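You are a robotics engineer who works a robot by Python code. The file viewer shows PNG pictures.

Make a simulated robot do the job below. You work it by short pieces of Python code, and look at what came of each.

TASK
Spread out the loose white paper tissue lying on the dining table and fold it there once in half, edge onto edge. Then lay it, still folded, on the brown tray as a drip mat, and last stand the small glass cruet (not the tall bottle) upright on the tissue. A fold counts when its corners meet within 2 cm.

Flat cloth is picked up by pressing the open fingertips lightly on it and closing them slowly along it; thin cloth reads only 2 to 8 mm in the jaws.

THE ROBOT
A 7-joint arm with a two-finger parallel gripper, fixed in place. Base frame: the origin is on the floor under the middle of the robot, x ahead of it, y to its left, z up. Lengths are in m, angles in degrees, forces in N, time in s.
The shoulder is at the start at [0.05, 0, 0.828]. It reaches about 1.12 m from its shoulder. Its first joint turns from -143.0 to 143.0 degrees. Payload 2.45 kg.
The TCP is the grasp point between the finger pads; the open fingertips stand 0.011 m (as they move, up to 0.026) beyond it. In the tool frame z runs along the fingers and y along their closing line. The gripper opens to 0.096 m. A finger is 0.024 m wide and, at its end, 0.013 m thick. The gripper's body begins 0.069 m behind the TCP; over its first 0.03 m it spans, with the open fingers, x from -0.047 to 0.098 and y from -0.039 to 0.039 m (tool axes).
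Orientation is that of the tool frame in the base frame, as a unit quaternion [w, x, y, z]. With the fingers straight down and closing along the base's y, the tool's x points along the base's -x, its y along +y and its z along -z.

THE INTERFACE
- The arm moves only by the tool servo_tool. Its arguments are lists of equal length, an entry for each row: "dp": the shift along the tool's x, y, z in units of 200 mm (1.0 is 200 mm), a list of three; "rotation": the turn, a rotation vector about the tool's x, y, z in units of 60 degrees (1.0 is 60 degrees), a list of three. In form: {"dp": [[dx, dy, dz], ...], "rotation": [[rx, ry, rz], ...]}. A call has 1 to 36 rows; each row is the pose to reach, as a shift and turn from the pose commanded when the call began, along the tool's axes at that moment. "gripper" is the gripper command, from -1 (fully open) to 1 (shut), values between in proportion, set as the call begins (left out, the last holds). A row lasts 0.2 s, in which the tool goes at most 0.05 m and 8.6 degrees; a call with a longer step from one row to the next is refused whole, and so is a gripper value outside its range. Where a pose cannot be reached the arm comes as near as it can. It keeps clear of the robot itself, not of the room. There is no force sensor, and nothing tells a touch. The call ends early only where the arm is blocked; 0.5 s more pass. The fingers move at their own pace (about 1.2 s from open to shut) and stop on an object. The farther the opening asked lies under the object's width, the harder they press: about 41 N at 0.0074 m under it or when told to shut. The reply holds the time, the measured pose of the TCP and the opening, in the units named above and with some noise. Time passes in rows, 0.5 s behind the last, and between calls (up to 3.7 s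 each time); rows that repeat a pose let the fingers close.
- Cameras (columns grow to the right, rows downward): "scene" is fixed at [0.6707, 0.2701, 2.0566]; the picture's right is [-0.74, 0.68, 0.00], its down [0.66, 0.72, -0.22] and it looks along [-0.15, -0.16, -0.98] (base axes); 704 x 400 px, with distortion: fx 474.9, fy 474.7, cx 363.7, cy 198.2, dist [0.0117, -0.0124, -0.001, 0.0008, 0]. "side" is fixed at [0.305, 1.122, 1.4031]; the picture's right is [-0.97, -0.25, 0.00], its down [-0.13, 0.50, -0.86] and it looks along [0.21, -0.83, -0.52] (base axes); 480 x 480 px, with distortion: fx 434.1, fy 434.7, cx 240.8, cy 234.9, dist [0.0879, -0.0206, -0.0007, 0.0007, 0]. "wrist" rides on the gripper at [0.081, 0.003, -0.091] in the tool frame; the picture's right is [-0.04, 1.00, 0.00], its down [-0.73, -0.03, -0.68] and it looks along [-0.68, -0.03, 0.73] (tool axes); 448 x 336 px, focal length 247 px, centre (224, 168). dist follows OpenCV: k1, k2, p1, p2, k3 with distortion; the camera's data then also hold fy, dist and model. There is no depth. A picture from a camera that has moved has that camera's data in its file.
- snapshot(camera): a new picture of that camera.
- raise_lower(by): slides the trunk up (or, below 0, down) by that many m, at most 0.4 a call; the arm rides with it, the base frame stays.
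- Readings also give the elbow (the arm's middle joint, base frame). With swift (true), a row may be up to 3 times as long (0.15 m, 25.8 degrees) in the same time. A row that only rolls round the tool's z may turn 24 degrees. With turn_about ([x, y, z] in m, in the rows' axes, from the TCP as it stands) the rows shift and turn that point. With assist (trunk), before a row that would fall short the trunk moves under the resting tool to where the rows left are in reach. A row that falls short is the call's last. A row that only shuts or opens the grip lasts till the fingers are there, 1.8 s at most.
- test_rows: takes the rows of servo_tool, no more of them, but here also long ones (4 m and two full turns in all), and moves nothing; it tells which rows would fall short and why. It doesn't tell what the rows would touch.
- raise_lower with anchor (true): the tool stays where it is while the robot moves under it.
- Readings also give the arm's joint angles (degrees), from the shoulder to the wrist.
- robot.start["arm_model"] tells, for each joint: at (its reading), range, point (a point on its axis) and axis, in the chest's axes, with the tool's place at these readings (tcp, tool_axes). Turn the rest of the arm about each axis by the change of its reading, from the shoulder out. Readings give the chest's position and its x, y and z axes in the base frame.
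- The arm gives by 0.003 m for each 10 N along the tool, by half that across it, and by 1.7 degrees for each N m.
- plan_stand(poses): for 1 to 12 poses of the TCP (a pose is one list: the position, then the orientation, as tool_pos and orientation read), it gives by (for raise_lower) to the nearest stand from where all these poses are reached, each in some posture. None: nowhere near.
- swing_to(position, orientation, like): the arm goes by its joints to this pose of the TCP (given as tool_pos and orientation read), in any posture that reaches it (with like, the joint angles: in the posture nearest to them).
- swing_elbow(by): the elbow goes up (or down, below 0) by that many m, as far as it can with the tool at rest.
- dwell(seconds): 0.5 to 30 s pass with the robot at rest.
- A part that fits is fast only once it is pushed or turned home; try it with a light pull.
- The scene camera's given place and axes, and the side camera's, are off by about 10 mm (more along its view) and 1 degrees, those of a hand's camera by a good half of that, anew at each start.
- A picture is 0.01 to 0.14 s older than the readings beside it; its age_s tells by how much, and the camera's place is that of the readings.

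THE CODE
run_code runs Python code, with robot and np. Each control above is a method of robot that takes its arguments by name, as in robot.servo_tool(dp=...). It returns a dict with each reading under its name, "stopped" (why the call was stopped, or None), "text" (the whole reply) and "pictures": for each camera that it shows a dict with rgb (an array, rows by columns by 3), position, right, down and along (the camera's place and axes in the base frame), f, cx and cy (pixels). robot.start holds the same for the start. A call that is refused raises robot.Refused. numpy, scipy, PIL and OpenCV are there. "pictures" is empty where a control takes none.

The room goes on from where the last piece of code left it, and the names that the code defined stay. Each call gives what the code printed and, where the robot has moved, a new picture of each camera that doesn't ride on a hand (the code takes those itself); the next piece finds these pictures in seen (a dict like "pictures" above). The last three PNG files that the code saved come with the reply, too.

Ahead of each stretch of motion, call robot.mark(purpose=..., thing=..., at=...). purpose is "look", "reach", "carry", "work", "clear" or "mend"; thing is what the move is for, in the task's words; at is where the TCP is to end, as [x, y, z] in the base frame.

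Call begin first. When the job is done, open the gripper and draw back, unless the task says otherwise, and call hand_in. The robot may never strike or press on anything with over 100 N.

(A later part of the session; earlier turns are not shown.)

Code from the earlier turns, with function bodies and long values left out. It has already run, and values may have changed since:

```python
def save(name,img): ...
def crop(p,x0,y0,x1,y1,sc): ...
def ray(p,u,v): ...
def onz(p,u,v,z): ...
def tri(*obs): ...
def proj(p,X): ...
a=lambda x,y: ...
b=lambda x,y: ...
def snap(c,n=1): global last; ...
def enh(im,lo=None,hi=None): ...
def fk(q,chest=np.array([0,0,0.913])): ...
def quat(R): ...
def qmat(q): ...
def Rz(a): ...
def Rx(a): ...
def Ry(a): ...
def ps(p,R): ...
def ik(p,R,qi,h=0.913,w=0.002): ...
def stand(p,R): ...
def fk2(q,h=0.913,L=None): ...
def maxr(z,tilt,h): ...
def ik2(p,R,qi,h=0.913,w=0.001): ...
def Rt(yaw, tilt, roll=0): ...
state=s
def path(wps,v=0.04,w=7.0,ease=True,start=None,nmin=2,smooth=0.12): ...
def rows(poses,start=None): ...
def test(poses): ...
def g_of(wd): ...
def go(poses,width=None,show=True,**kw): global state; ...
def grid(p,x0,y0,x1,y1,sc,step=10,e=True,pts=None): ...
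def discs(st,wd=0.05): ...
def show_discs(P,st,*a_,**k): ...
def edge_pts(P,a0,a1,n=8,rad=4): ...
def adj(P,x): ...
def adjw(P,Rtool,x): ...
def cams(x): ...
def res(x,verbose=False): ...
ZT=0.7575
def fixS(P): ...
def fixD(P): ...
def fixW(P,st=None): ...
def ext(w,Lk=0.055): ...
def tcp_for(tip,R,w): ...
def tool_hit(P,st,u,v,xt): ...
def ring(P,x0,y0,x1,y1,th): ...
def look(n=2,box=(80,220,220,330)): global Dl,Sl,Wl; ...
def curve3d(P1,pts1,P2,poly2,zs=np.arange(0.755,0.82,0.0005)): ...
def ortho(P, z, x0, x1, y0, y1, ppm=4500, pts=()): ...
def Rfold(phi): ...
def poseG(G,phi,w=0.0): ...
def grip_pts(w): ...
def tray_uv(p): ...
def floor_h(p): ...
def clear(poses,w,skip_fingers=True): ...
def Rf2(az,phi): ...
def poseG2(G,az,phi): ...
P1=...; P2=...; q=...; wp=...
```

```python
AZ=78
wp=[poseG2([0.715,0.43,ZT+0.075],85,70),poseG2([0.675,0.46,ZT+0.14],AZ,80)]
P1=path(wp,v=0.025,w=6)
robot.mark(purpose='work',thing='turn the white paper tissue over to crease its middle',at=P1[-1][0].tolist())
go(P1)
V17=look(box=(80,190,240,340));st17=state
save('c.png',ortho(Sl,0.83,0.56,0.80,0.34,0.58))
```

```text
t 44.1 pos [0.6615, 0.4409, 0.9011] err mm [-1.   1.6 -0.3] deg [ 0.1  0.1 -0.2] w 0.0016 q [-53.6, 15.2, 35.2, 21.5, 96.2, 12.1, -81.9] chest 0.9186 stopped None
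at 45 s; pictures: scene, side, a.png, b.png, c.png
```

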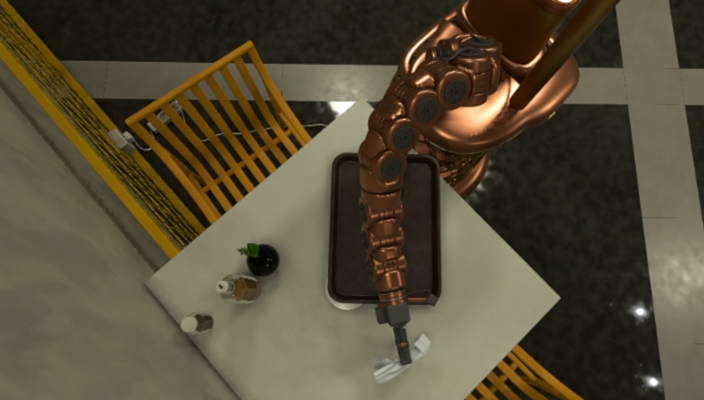

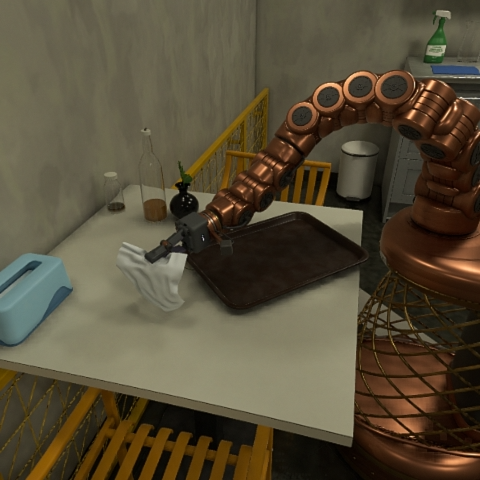

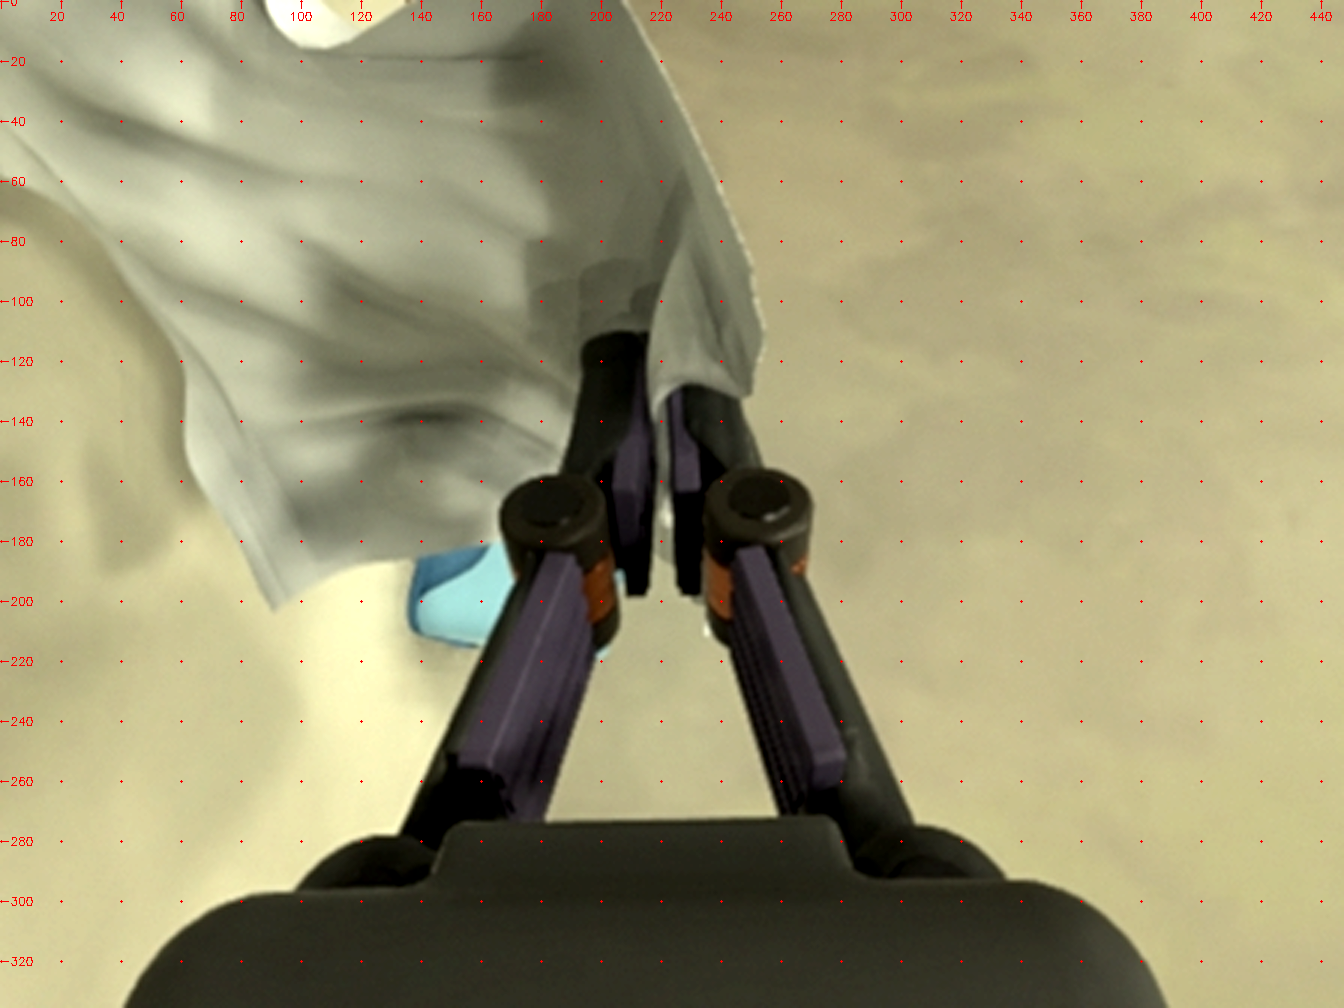

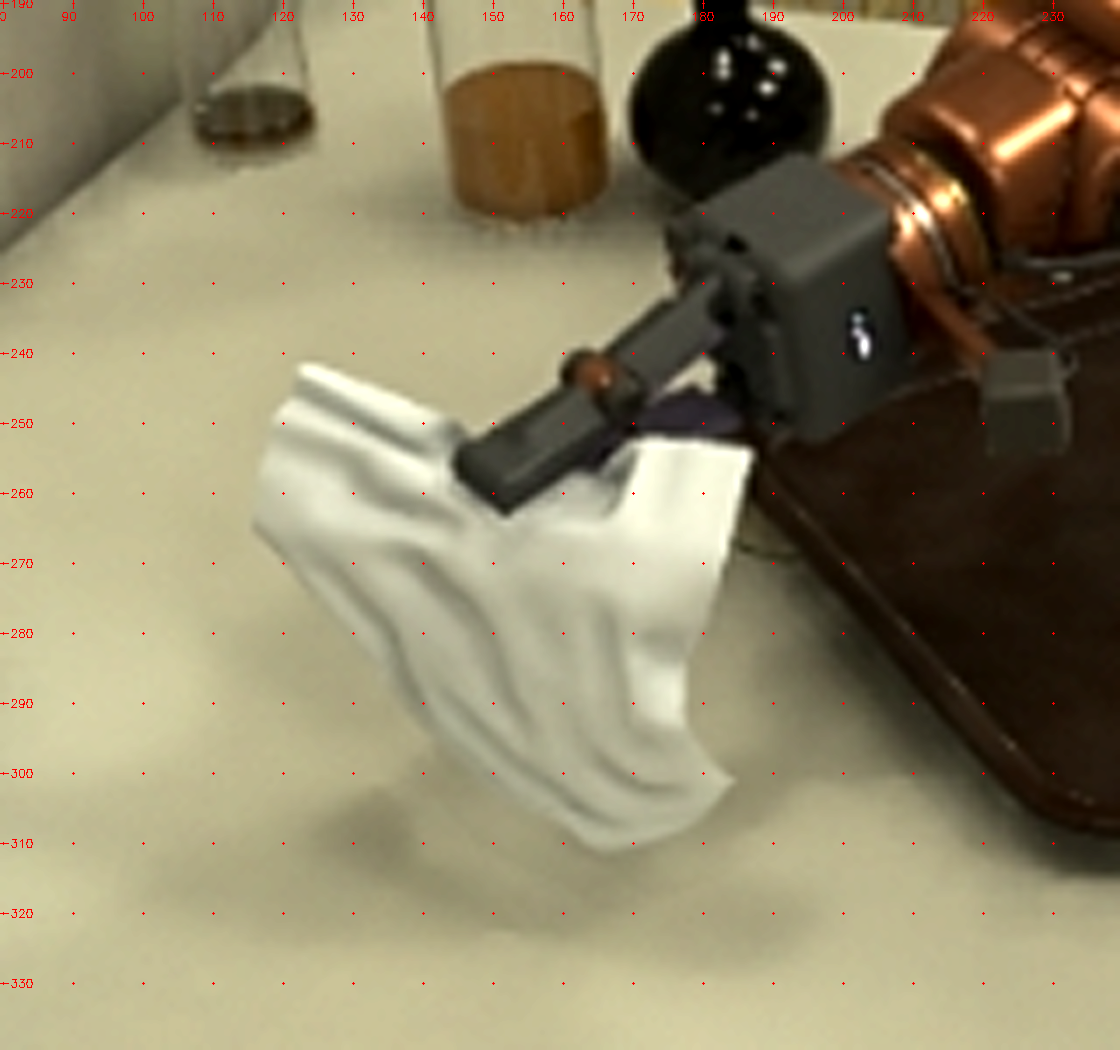

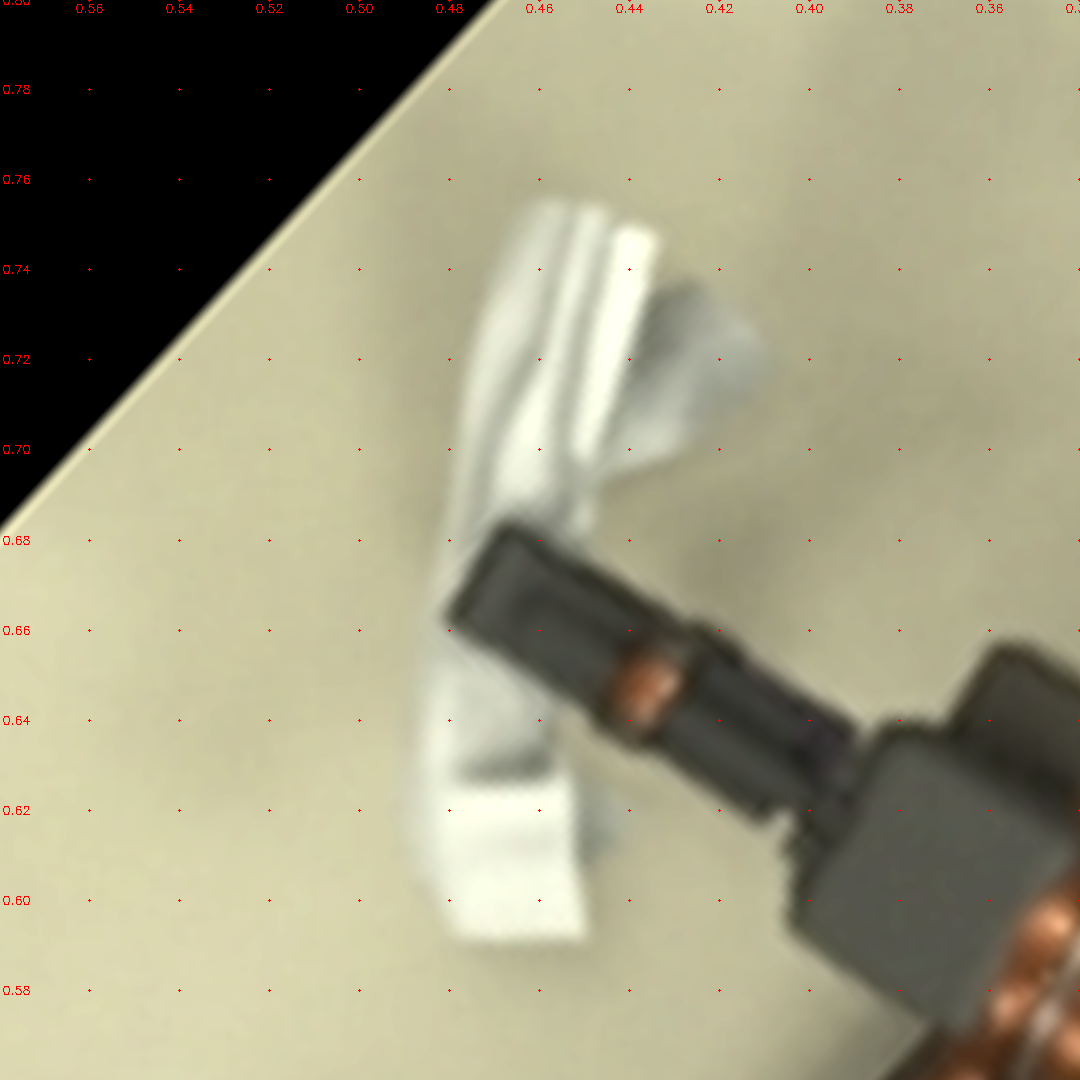

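```python
W17,D17,S17=V17
print('D',tri((W17,91.5,203),(S17,*proj(S17,[0.72,0.409,0.83])[0])))
wp=[poseG2([0.675,0.458,ZT+0.105],AZ,80),poseG2([0.674,0.454,ZT+0.068],AZ,78)]
P1=path(wp,v=0.014,w=6)
print(len(P1),test(P1),min(clear(P1,0.002)))
robot.mark(purpose='work',thing='fold the white paper tissue in half',at=poseG2([0.674,0.46,ZT+0.02],AZ,58)[0].tolist())
go(P1)
V18=look(box=(90,230,230,340));st18=state
save('c.png',ortho(Sl,0.785,0.56,0.80,0.34,0.58))
```

```text
D (array([0.7211, 0.4112, 0.8035]), [0.0003509736640140876, 0.00035097366401409255])
8 every row is in reach (27, (0.036, -0.039, -0.097))
t 46.7 pos [0.6606, 0.4348, 0.8307] err mm [-0.9  1.3  0.5] deg [ 0.1 -0.2 -0.2] w 0.0016 q [-45.6, 18.6, 27.6, 23.1, 109.1, 15.6, -87.8] chest 0.9151 stopped None
at 47 s; pictures: scene, side, a.png, b.png, c.png
```

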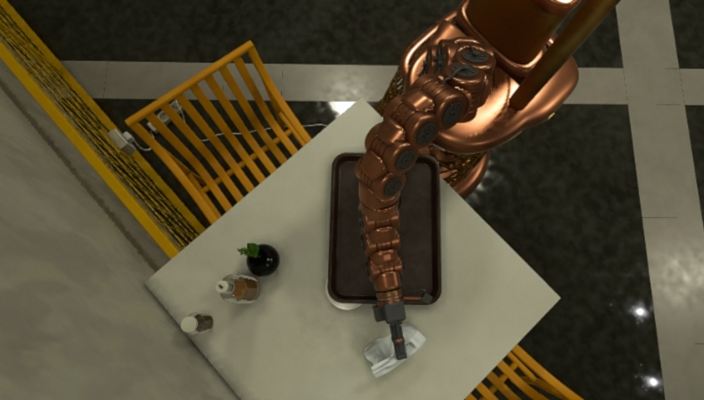

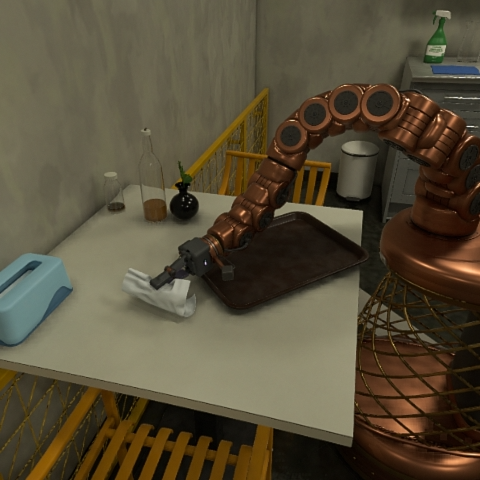

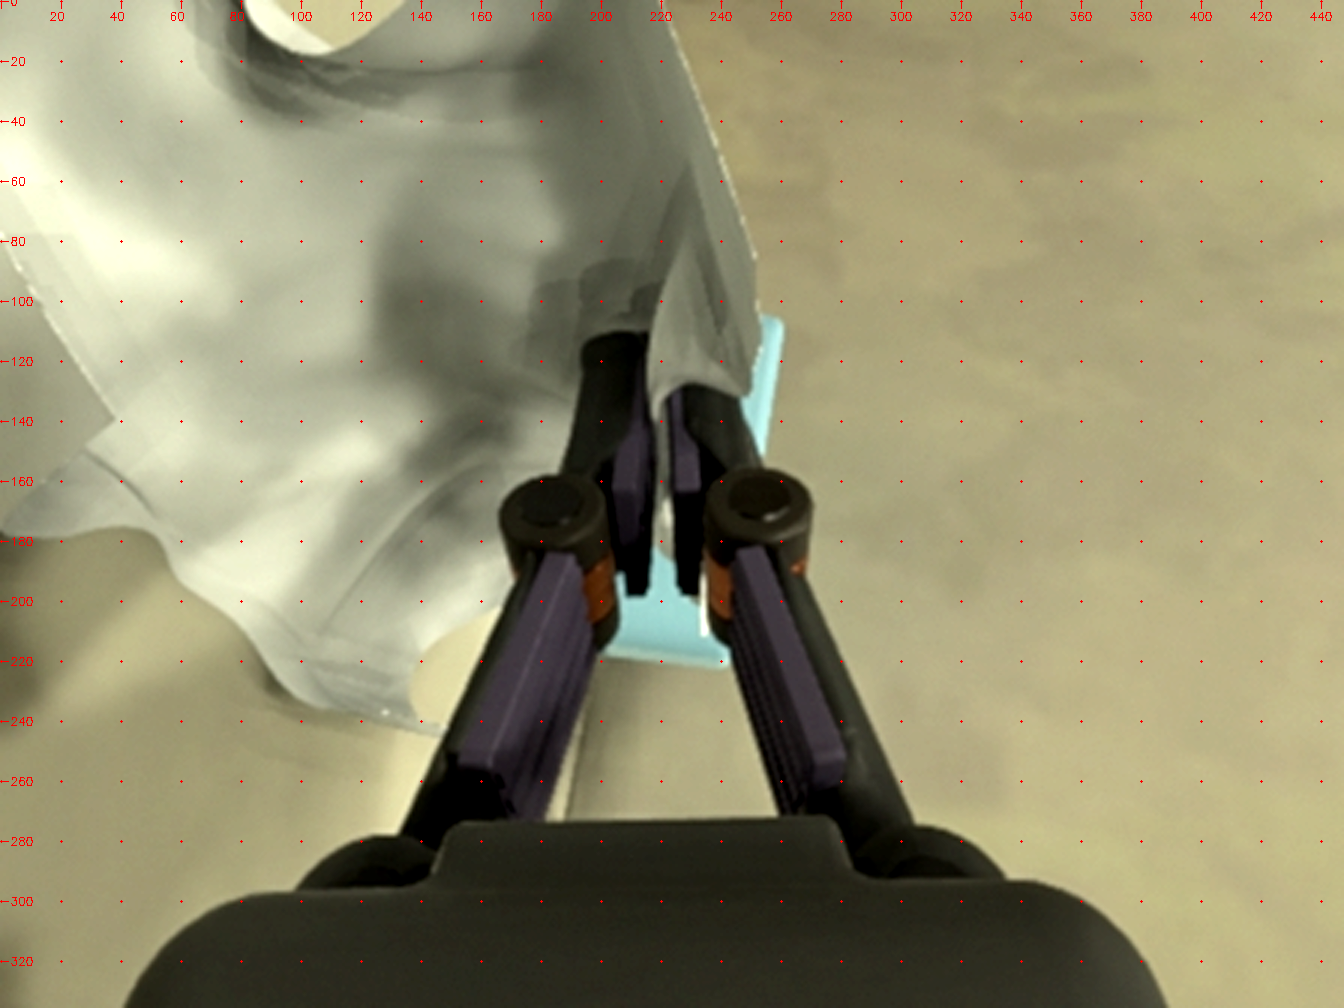

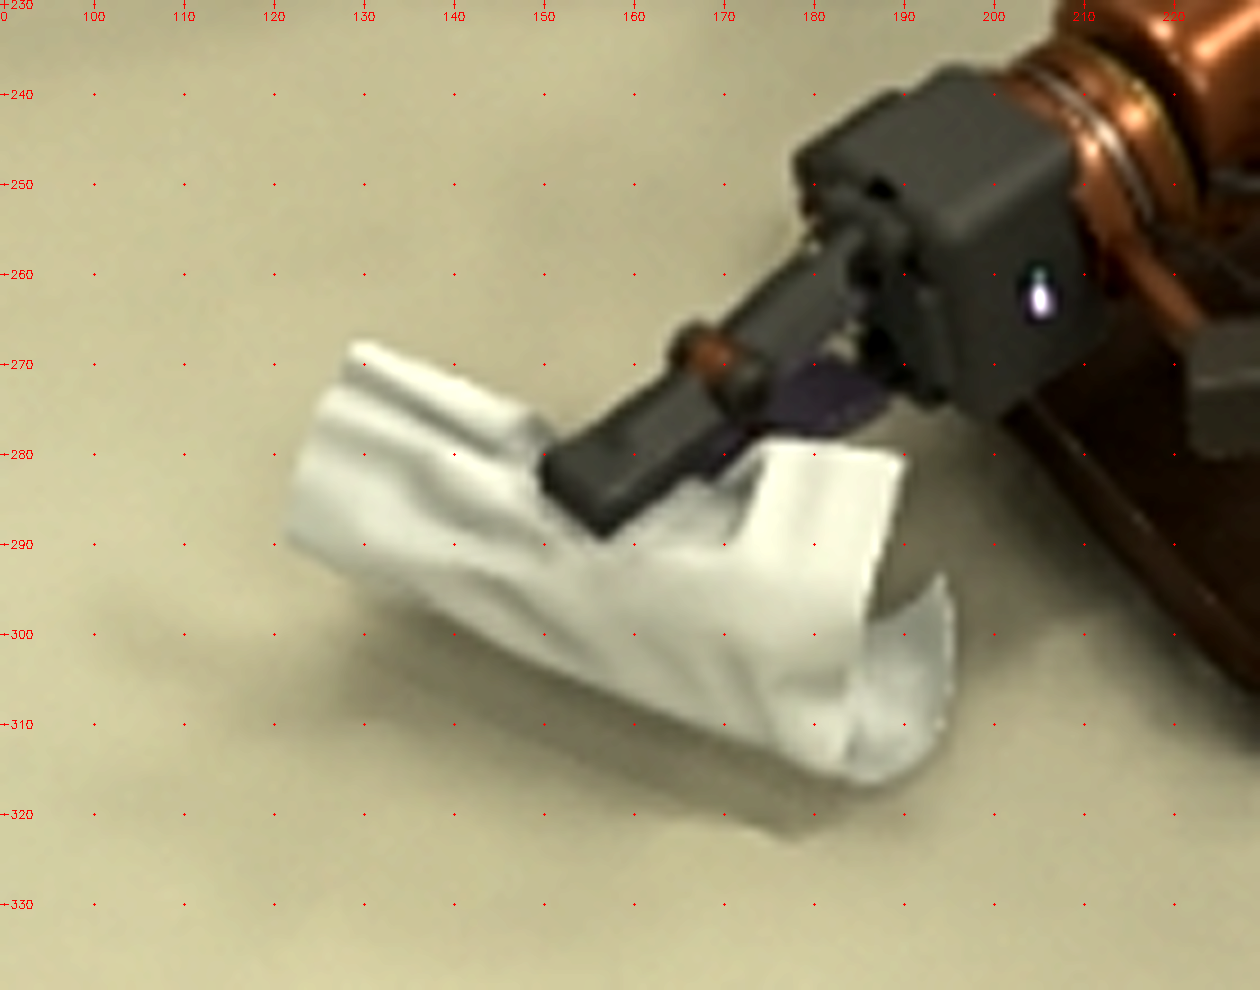

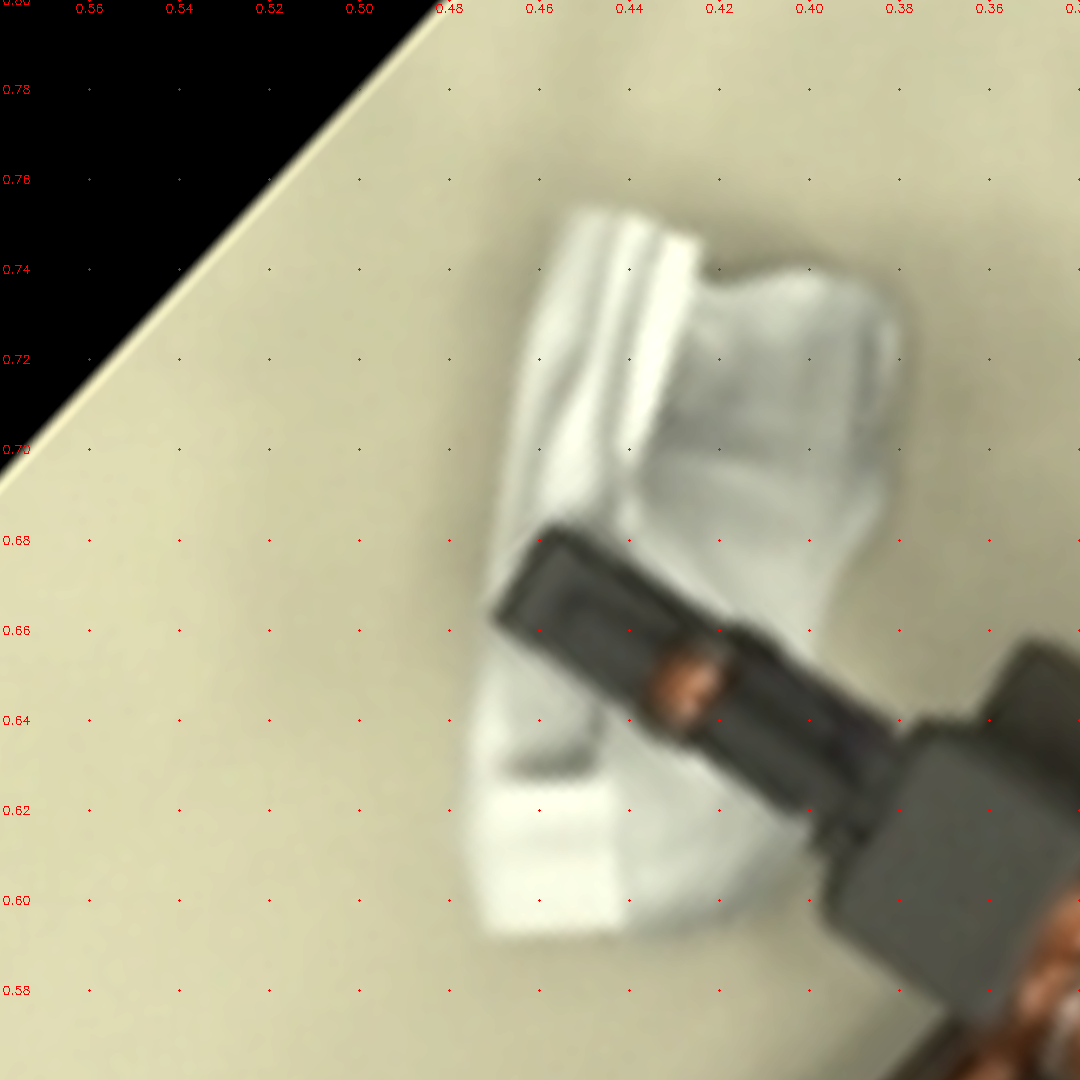

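```python
wp1=[poseG2([0.665,0.47,ZT+0.112],AZ,86),poseG2([0.655,0.485,ZT+0.135],AZ,101)]
wp2=[poseG2([0.652,0.468,ZT+0.118],AZ,98),poseG2([0.648,0.445,ZT+0.098],AZ,92)]
wp3=[poseG2([0.644,0.425,ZT+0.07],AZ,80),poseG2([0.642,0.415,ZT+0.038],AZ,62)]
P1=path(wp1,v=0.022,w=6);P2=path(wp2,v=0.012,w=5,start=P1[-1]);P3=path(wp3,v=0.015,w=6,start=P2[-1])
print(len(P1),len(P2),len(P3),test(P1+P2+P3))
cl=clear(P1+P2+P3,0.002)
q=np.array(state['joint angles'])
for (p,R),c in zip(P1+P2+P3,cl):
    q,e,ea=ik2(p,R,q,0.915,w=0.01);pts=fk2(q,0.915)[2]
    print(q.round(0),round(e,4),'hubs z',pts[10:13,2].round(3),pts[12,:2].round(2),c)
```

```text
7 7 8 every row is in reach
[-46.  18.  28.  23. 109.  16. -87.] 0.0 hubs z [0.95  0.904 0.874] [0.55 0.26] (33, (0.036, -0.039, -0.097))
[-46.  18.  28.  23. 109.  16. -88.] 0.0 hubs z [0.953 0.909 0.881] [0.55 0.26] (46, (0.036, -0.039, -0.111))
[-47.  18.  29.  23. 110.  17. -88.] 0.0 hubs z [0.953 0.91  0.884] [0.54 0.27] (55, (0.036, -0.039, -0.111))
[-48.  18.  29.  23. 110.  19. -88.] 0.0 hubs z [0.942 0.899 0.876] [0.54 0.27] (56, (0.036, -0.039, -0.125))
[-50.  19.  30.  23. 111.  21. -87.] 0.0 hubs z [0.926 0.884 0.865] [0.54 0.28] (44, (-0.01, -0.054, -0.24))
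[-51.  20.  30.  23. 112.  23. -86.] 0.0 hubs z [0.914 0.872 0.855] [0.54 0.28] (32, (-0.01, -0.054, -0.24))
[-52.  20.  31.  23. 112.  24. -85.] 0.0 hubs z [0.907 0.865 0.849] [0.53 0.29] (26, (-0.01, -0.054, -0.24))
[-51.  20.  31.  23. 112.  24. -85.] 0.0 hubs z [0.906 0.864 0.848] [0.53 0.28] (25, (-0.01, -0.054, -0.24))
[-51.  20.  31.  23. 111.  24. -86.] 0.0 hubs z [0.906 0.863 0.846] [0.53 0.28] (23, (-0.01, -0.054, -0.24))
[-49.  20.  31.  23. 109.  23. -87.] 0.0 hubs z [0.905 0.862 0.844] [0.53 0.27] (22, (-0.01, -0.054, -0.24))
[-48.  20.  31.  24. 108.  23. -88.] 0.0 hubs z [0.907 0.863 0.844] [0.53 0.26] (23, (-0.01, -0.054, -0.24))
[-46.  19.  31.  24. 107.  22. -90.] 0.0 hubs z [0.91  0.866 0.845] [0.53 0.25] (25, (-0.01, -0.054, -0.24))
[-45.  19.  31.  25. 106.  21. -91.] 0.0 hubs z [0.912 0.868 0.846] [0.53 0.25] (26, (0.01, -0.054, -0.24))
[-45.  19.  31.  25. 106.  21. -91.] 0.0 hubs z [0.913 0.869 0.846] [0.53 0.24] (27, (0.01, -0.054, -0.24))
[-44.  19.  31.  25. 105.  20. -92.] 0.0 hubs z [0.917 0.872 0.849] [0.53 0.24] (29, (0.036, -0.039, -0.097))
[-42.  18.  31.  25. 105.  19. -94.] 0.0 hubs z [0.924 0.879 0.854] [0.52 0.23] (26, (0.036, -0.039, -0.069))
[-41.  18.  31.  26. 106.  17. -96.] 0.0 hubs z [0.936 0.89  0.861] [0.52 0.23] (22, (0.036, -0.039, -0.069))
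[-40.  17.  30.  26. 107.  15. -98.] 0.0 hubs z [0.948 0.902 0.87 ] [0.52 0.23] (19, (0.036, -0.039, -0.069))
[ -40.   17.   29.   26.  109.   13. -100.] 0.0 hubs z [0.961 0.914 0.879] [0.52 0.23] (17, (0.036, -0.039, -0.069))
[ -41.   16.   29.   26.  112.   11. -101.] 0.0 hubs z [0.974 0.926 0.889] [0.52 0.23] (15, (0.036, -0.039, -0.069))
[ -41.   16.   28.   26.  114.   10. -103.] 0.0 hubs z [0.983 0.935 0.896] [0.53 0.23] (18, (0.018, -0.039, -0.069))
[ -42.   16.   28.   26.  115.    9. -103.] 0.0 hubs z [0.988 0.939 0.899] [0.53 0.24] (18, (0.018, -0.039, -0.069))
at 47 s; pictures: scene, side
```

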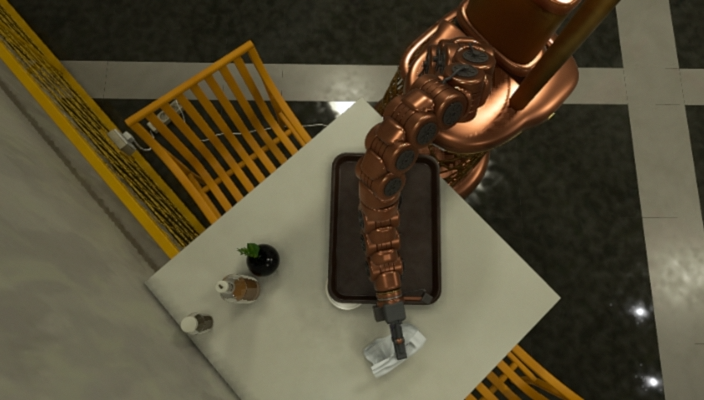

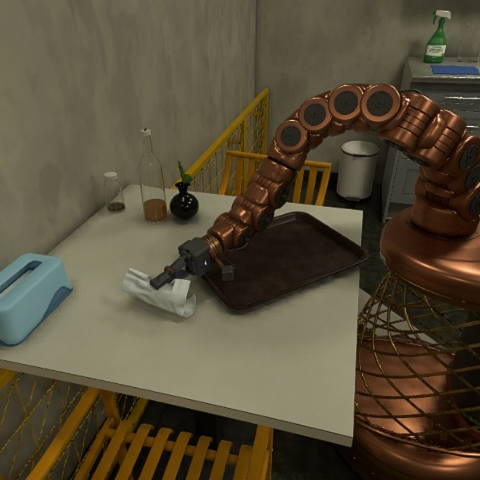

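```python
robot.mark(purpose='work',thing='turn the white paper tissue over to crease its middle',at=P3[-1][0].tolist())
go(P1)
V19=look(box=(90,210,230,340));st19=state
save('c.png',ortho(Sl,0.785,0.54,0.78,0.36,0.60))
```

```text
t 48.9 pos [0.6419, 0.4664, 0.8893] err mm [-0.6  2.   1.4] deg [-0.  -0.   0.1] w 0.0016 q [-51.1, 20.3, 29.9, 23.0, 113.0, 24.2, -85.3] chest 0.9153 stopped None
at 49 s; pictures: scene, side, a.png, b.png, c.png
```

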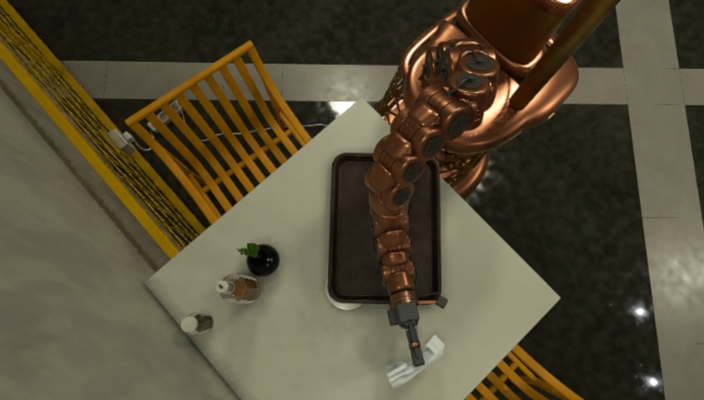

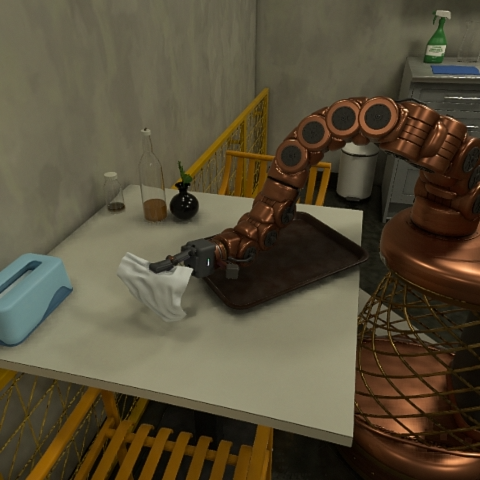

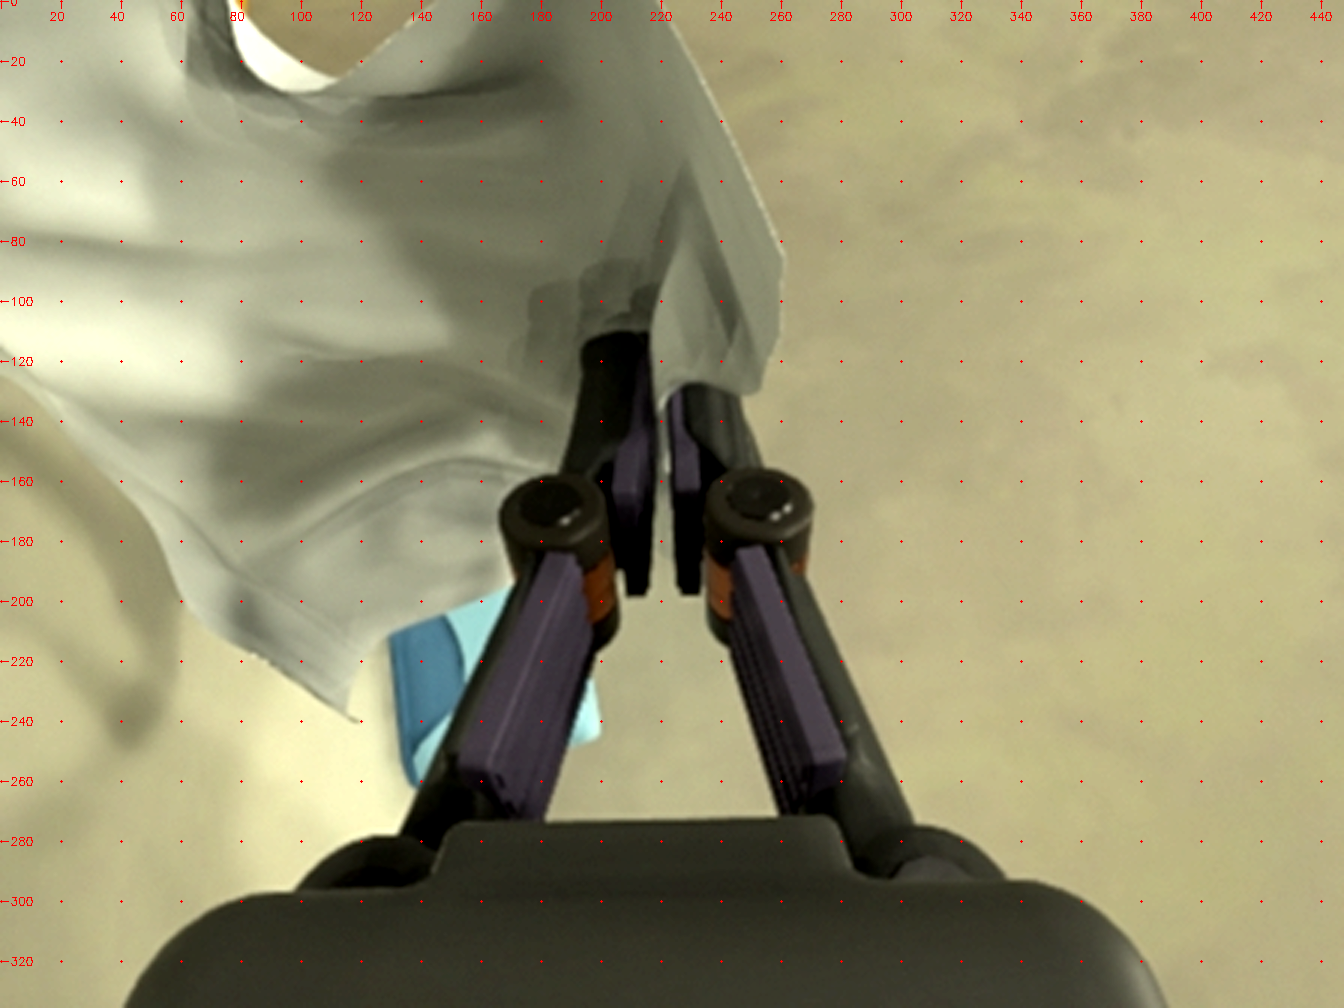

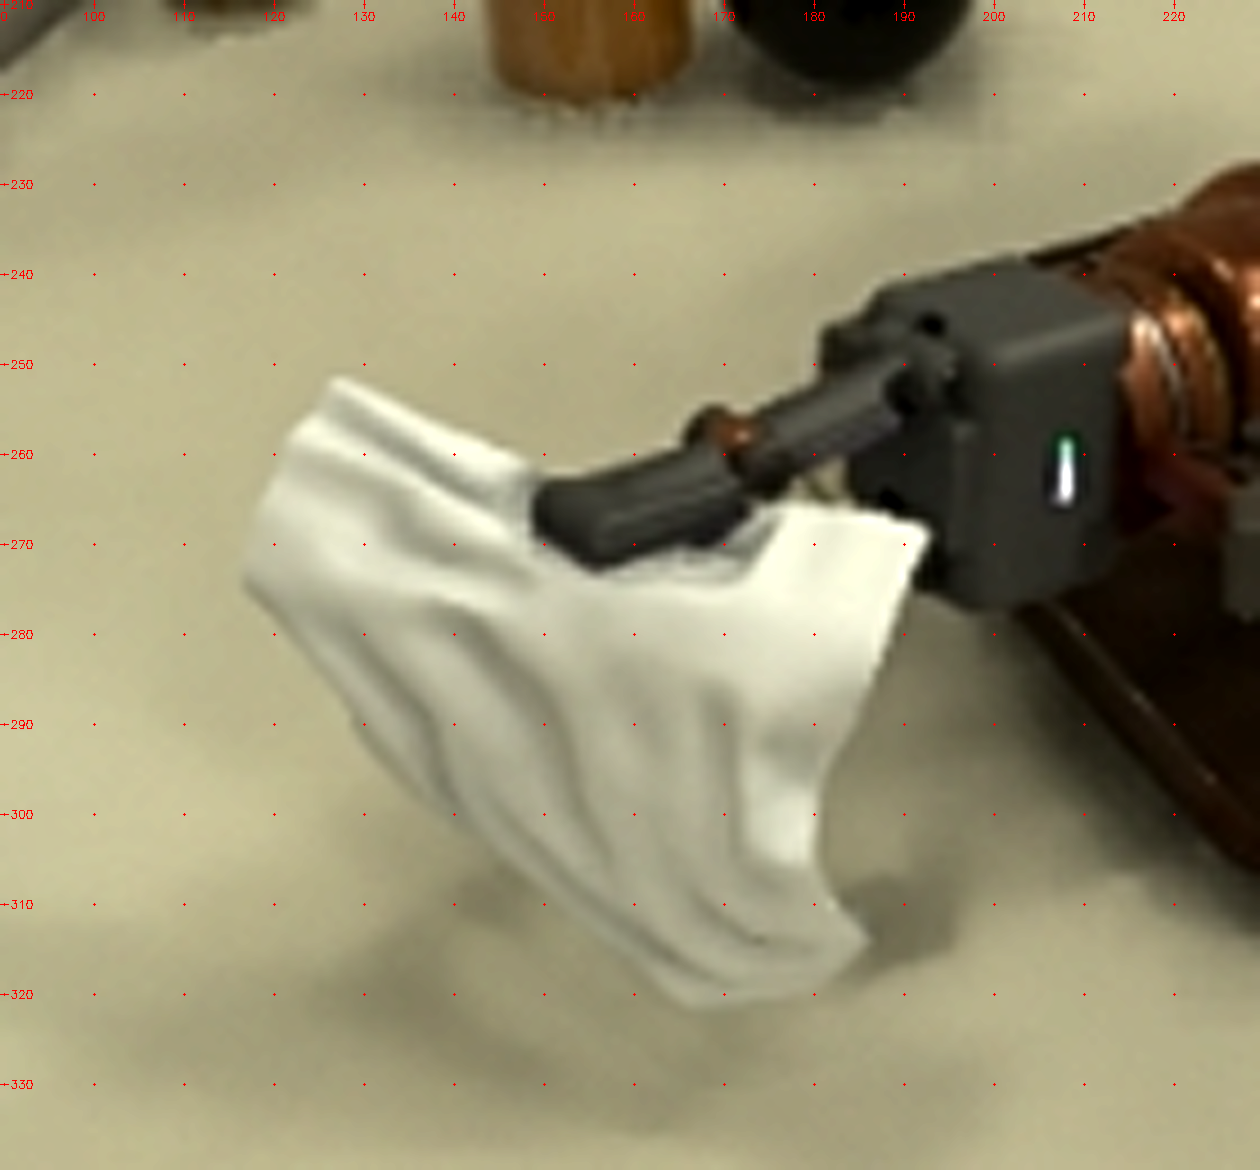

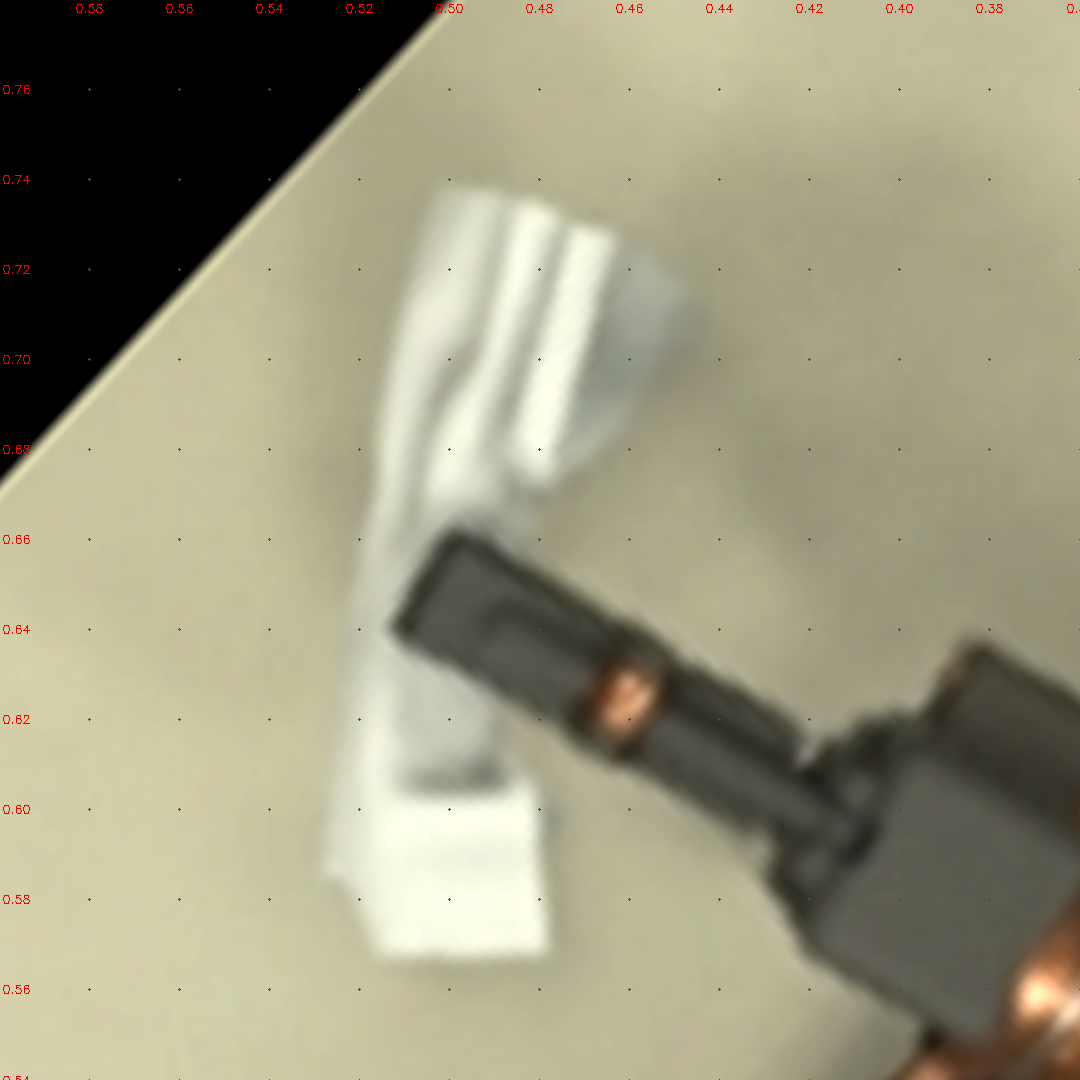

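```python
W19,D19,S19=V19
def ony(P,u,v,y):
    o,r=ray(P,u,v);return o+r*(y-o[1])/r[1]
print([ony(D19,167,321.5,y) for y in (0.48,0.495,0.51)])
print('D',tri((W19,118,240),(S19,*proj(S19,[0.71,0.446,0.785])[0])))
for uv in [(0,126),(40,160),(60,200),(85,218)]: print(uv,[onz(W19,*uv,z) for z in (0.77,0.78)])
```

```text
[array([0.6389, 0.48  , 0.7574]), array([0.6311, 0.495 , 0.7723]), array([0.6232, 0.51  , 0.7873])]
D (array([0.7093, 0.4424, 0.8089]), [0.0006520922023541941, 0.0006520922023541798])
(0, 126) [array([0.6555, 0.5121, 0.77  ]), array([0.6433, 0.5041, 0.78  ])]
(40, 160) [array([0.6883, 0.5028, 0.77  ]), array([0.673 , 0.4956, 0.78  ])]
(60, 200) [array([0.7097, 0.4786, 0.77  ]), array([0.6924, 0.4737, 0.78  ])]
(85, 218) [array([0.7447, 0.4685, 0.77  ]), array([0.7241, 0.4646, 0.78  ])]
at 49 s; pictures: none, as the robot has not moved
```

```python
yc=0.512
def arc(phi,R_=0.112,x=0.66): return [x-0.01*np.sin(np.radians(phi)),yc-R_*np.sin(np.radians(phi)),ZT+R_*np.cos(np.radians(phi))]
wp=[poseG2([0.66,0.503,ZT+0.129],AZ,100),poseG2(arc(8,0.118),AZ,98.5),poseG2(arc(22),AZ,95),poseG2(arc(38,0.111),AZ,89)]
P2=path(wp,v=0.011,w=5)
print(len(P2),test(P2),min(clear(P2,0.002)))
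go(P2)
V20=look(box=(90,230,230,340));st20=state
save('c.png',ortho(Sl,0.785,0.54,0.78,0.36,0.60))
```

```text
11 every row is in reach (18, (-0.01, -0.054, -0.24))
t 52.0 pos [0.6418, 0.4236, 0.8454] err mm [0.6 0.9 0.2] deg [-0.1 -0.2 -0.2] w 0.0016 q [-42.1, 19.6, 27.9, 24.9, 109.8, 20.8, -91.8] chest 0.9205 stopped None
at 52 s; pictures: scene, side, a.png, b.png, c.png
```

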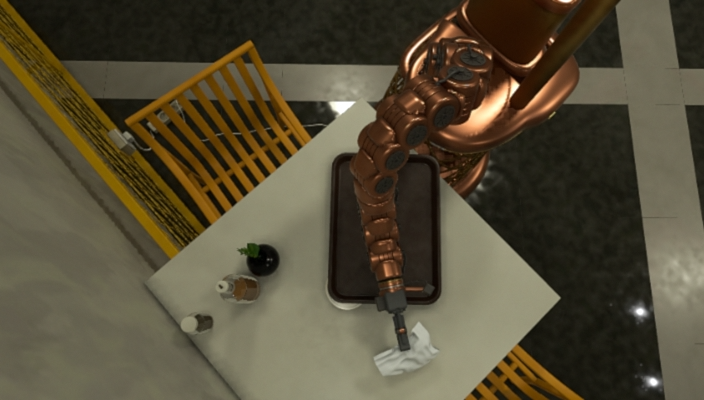

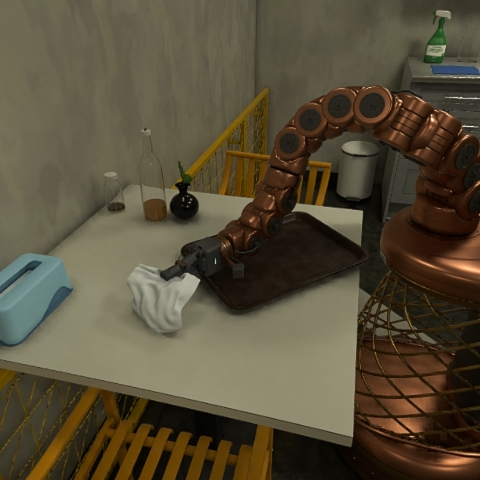

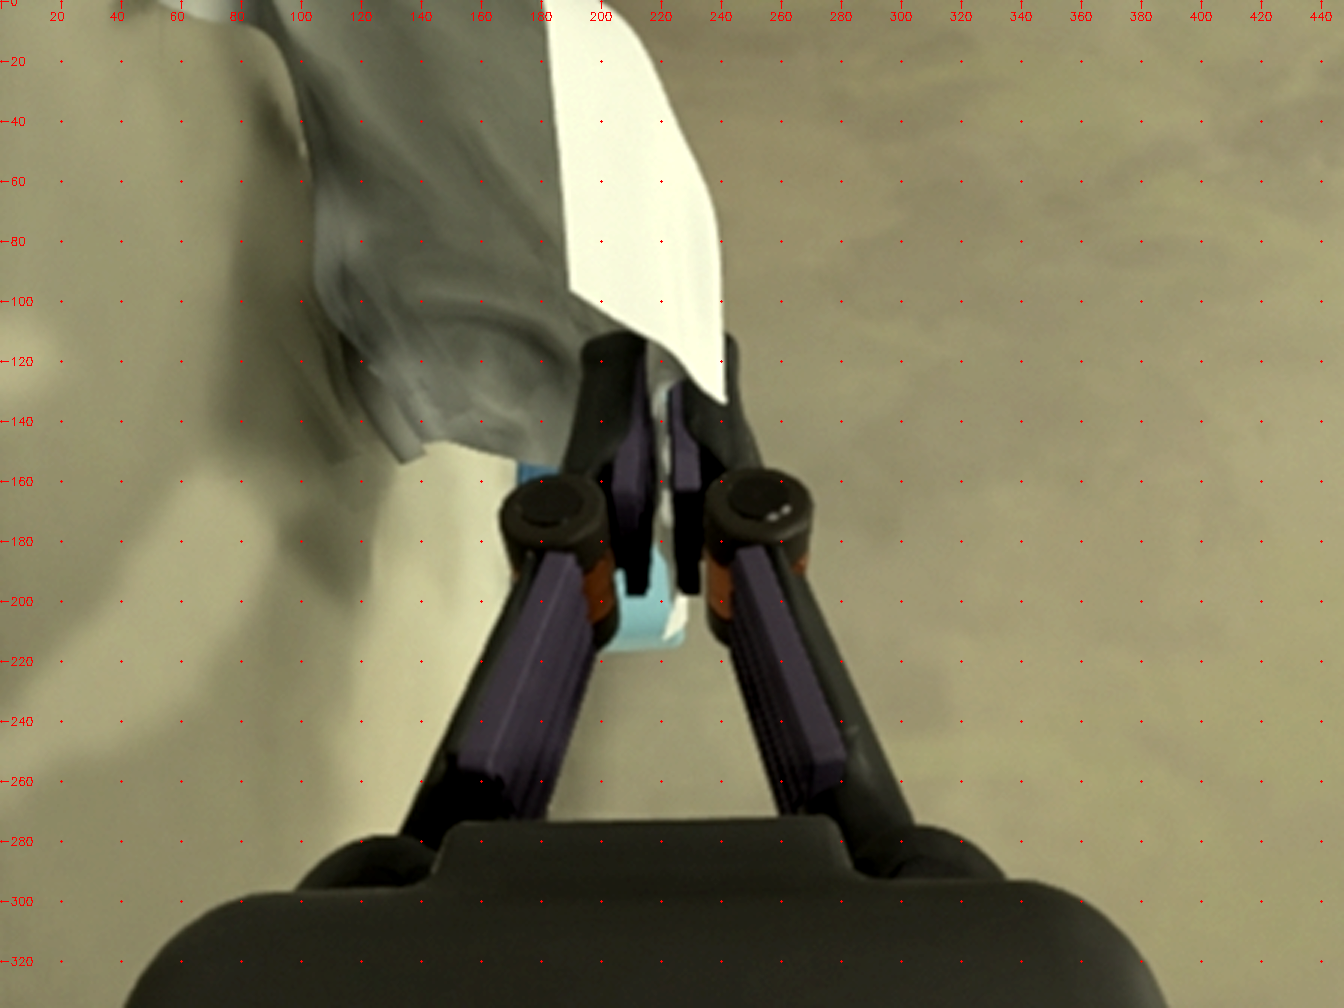

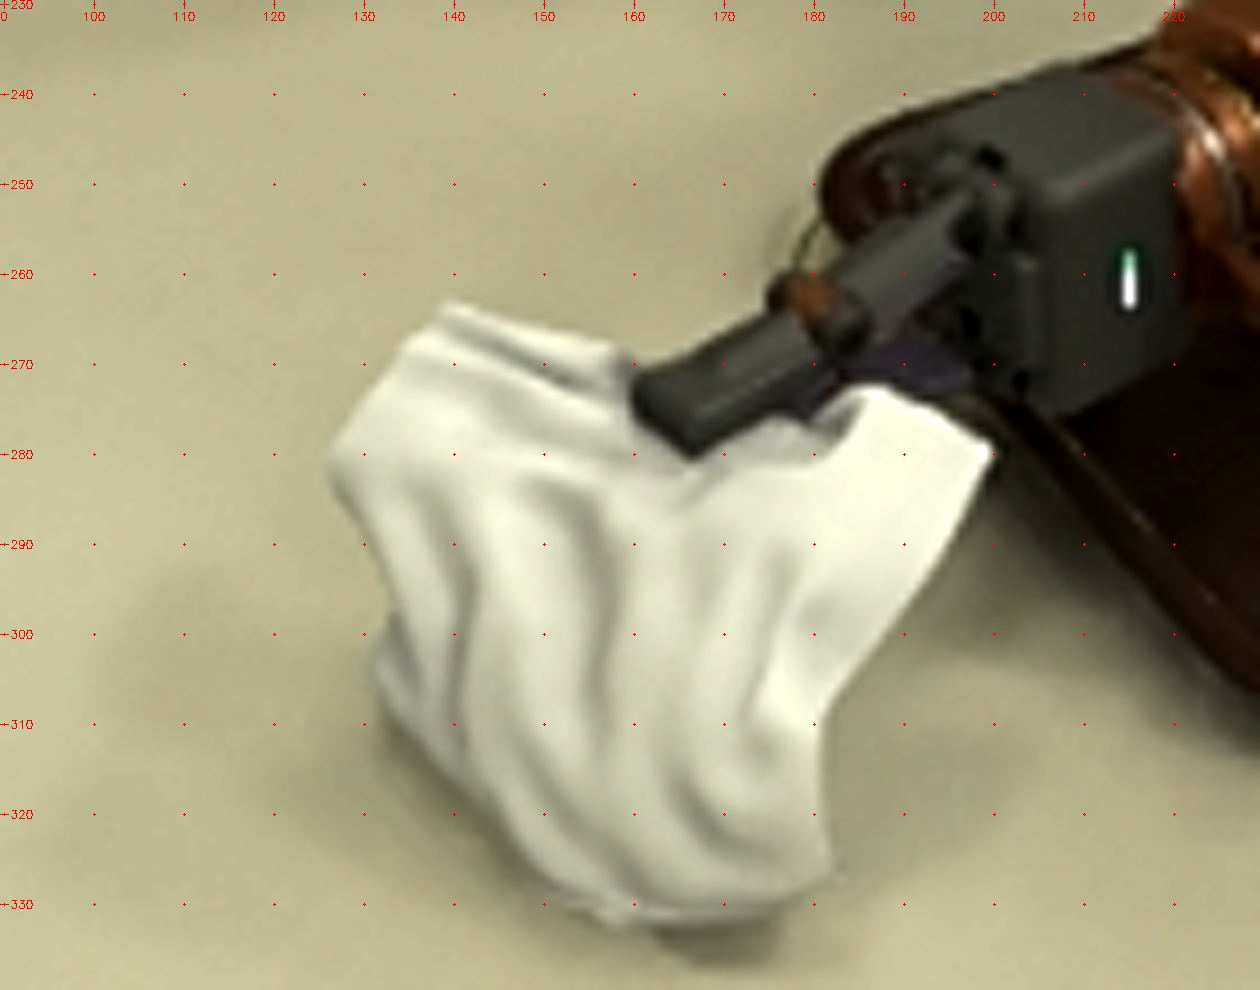

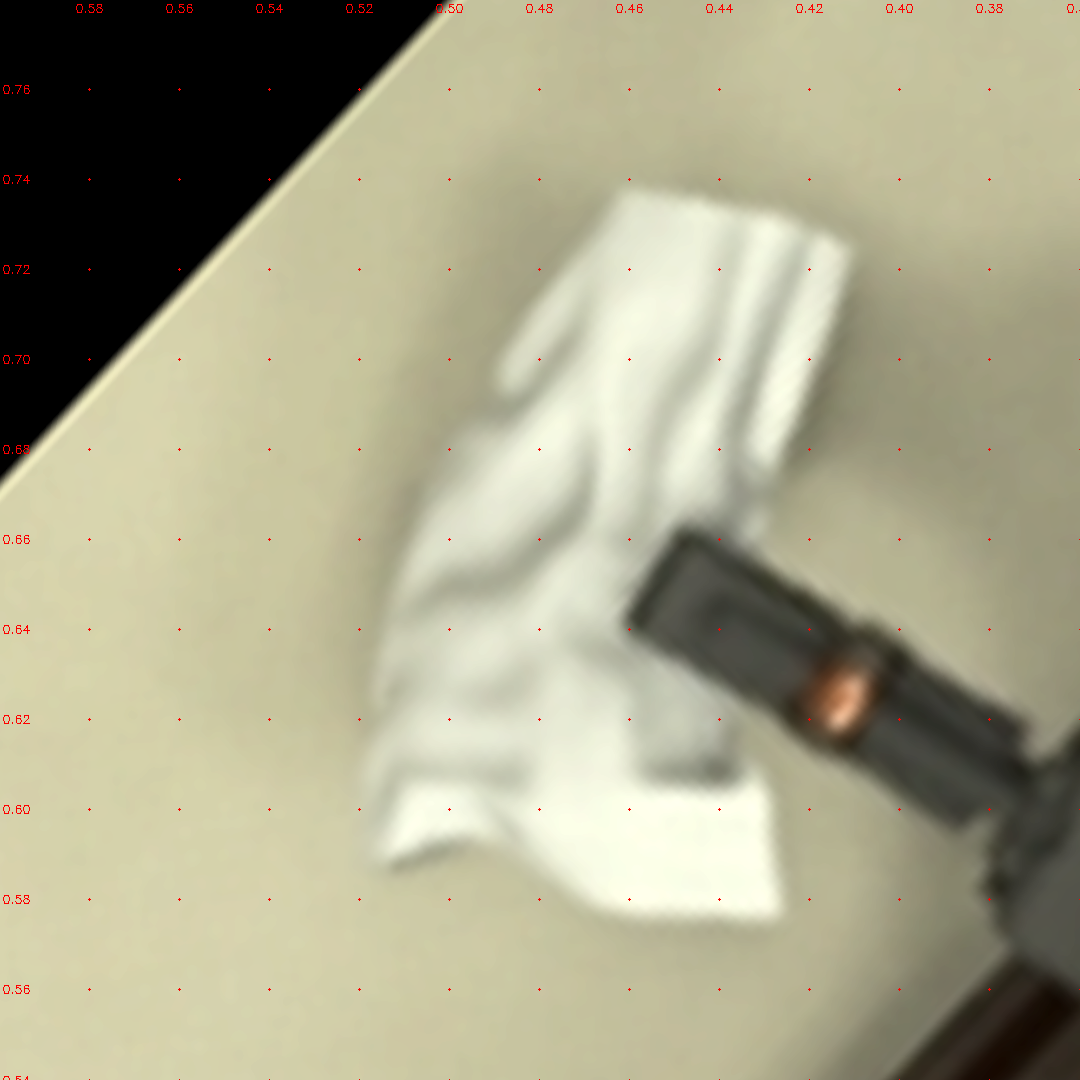

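```python
wp=[poseG2([0.66,0.418,ZT+0.07],AZ+2,80),poseG2([0.668,0.398,ZT+0.048],AZ+4,66),poseG2([0.674,0.39,ZT+0.03],AZ+5,56)]
P3=path(wp,v=0.012,w=6)
print(len(P3),test(P3),min(clear(P3,0.002)))
go(P3)
V21=look(box=(90,230,230,340));st21=state
save('c.png',ortho(Sl,0.785,0.56,0.80,0.32,0.56))
```

```text
9 every row is in reach (16, (0.036, -0.039, -0.069))
t 54.2 pos [0.6636, 0.3721, 0.8004] err mm [-0.1  0.3  0.1] deg [0.1 0.  0.1] w 0.0016 q [-31.8, 17.4, 16.6, 23.6, 97.5, 9.9, -74.8] chest 0.9205 stopped None
at 55 s; pictures: scene, side, a.png, b.png, c.png
```

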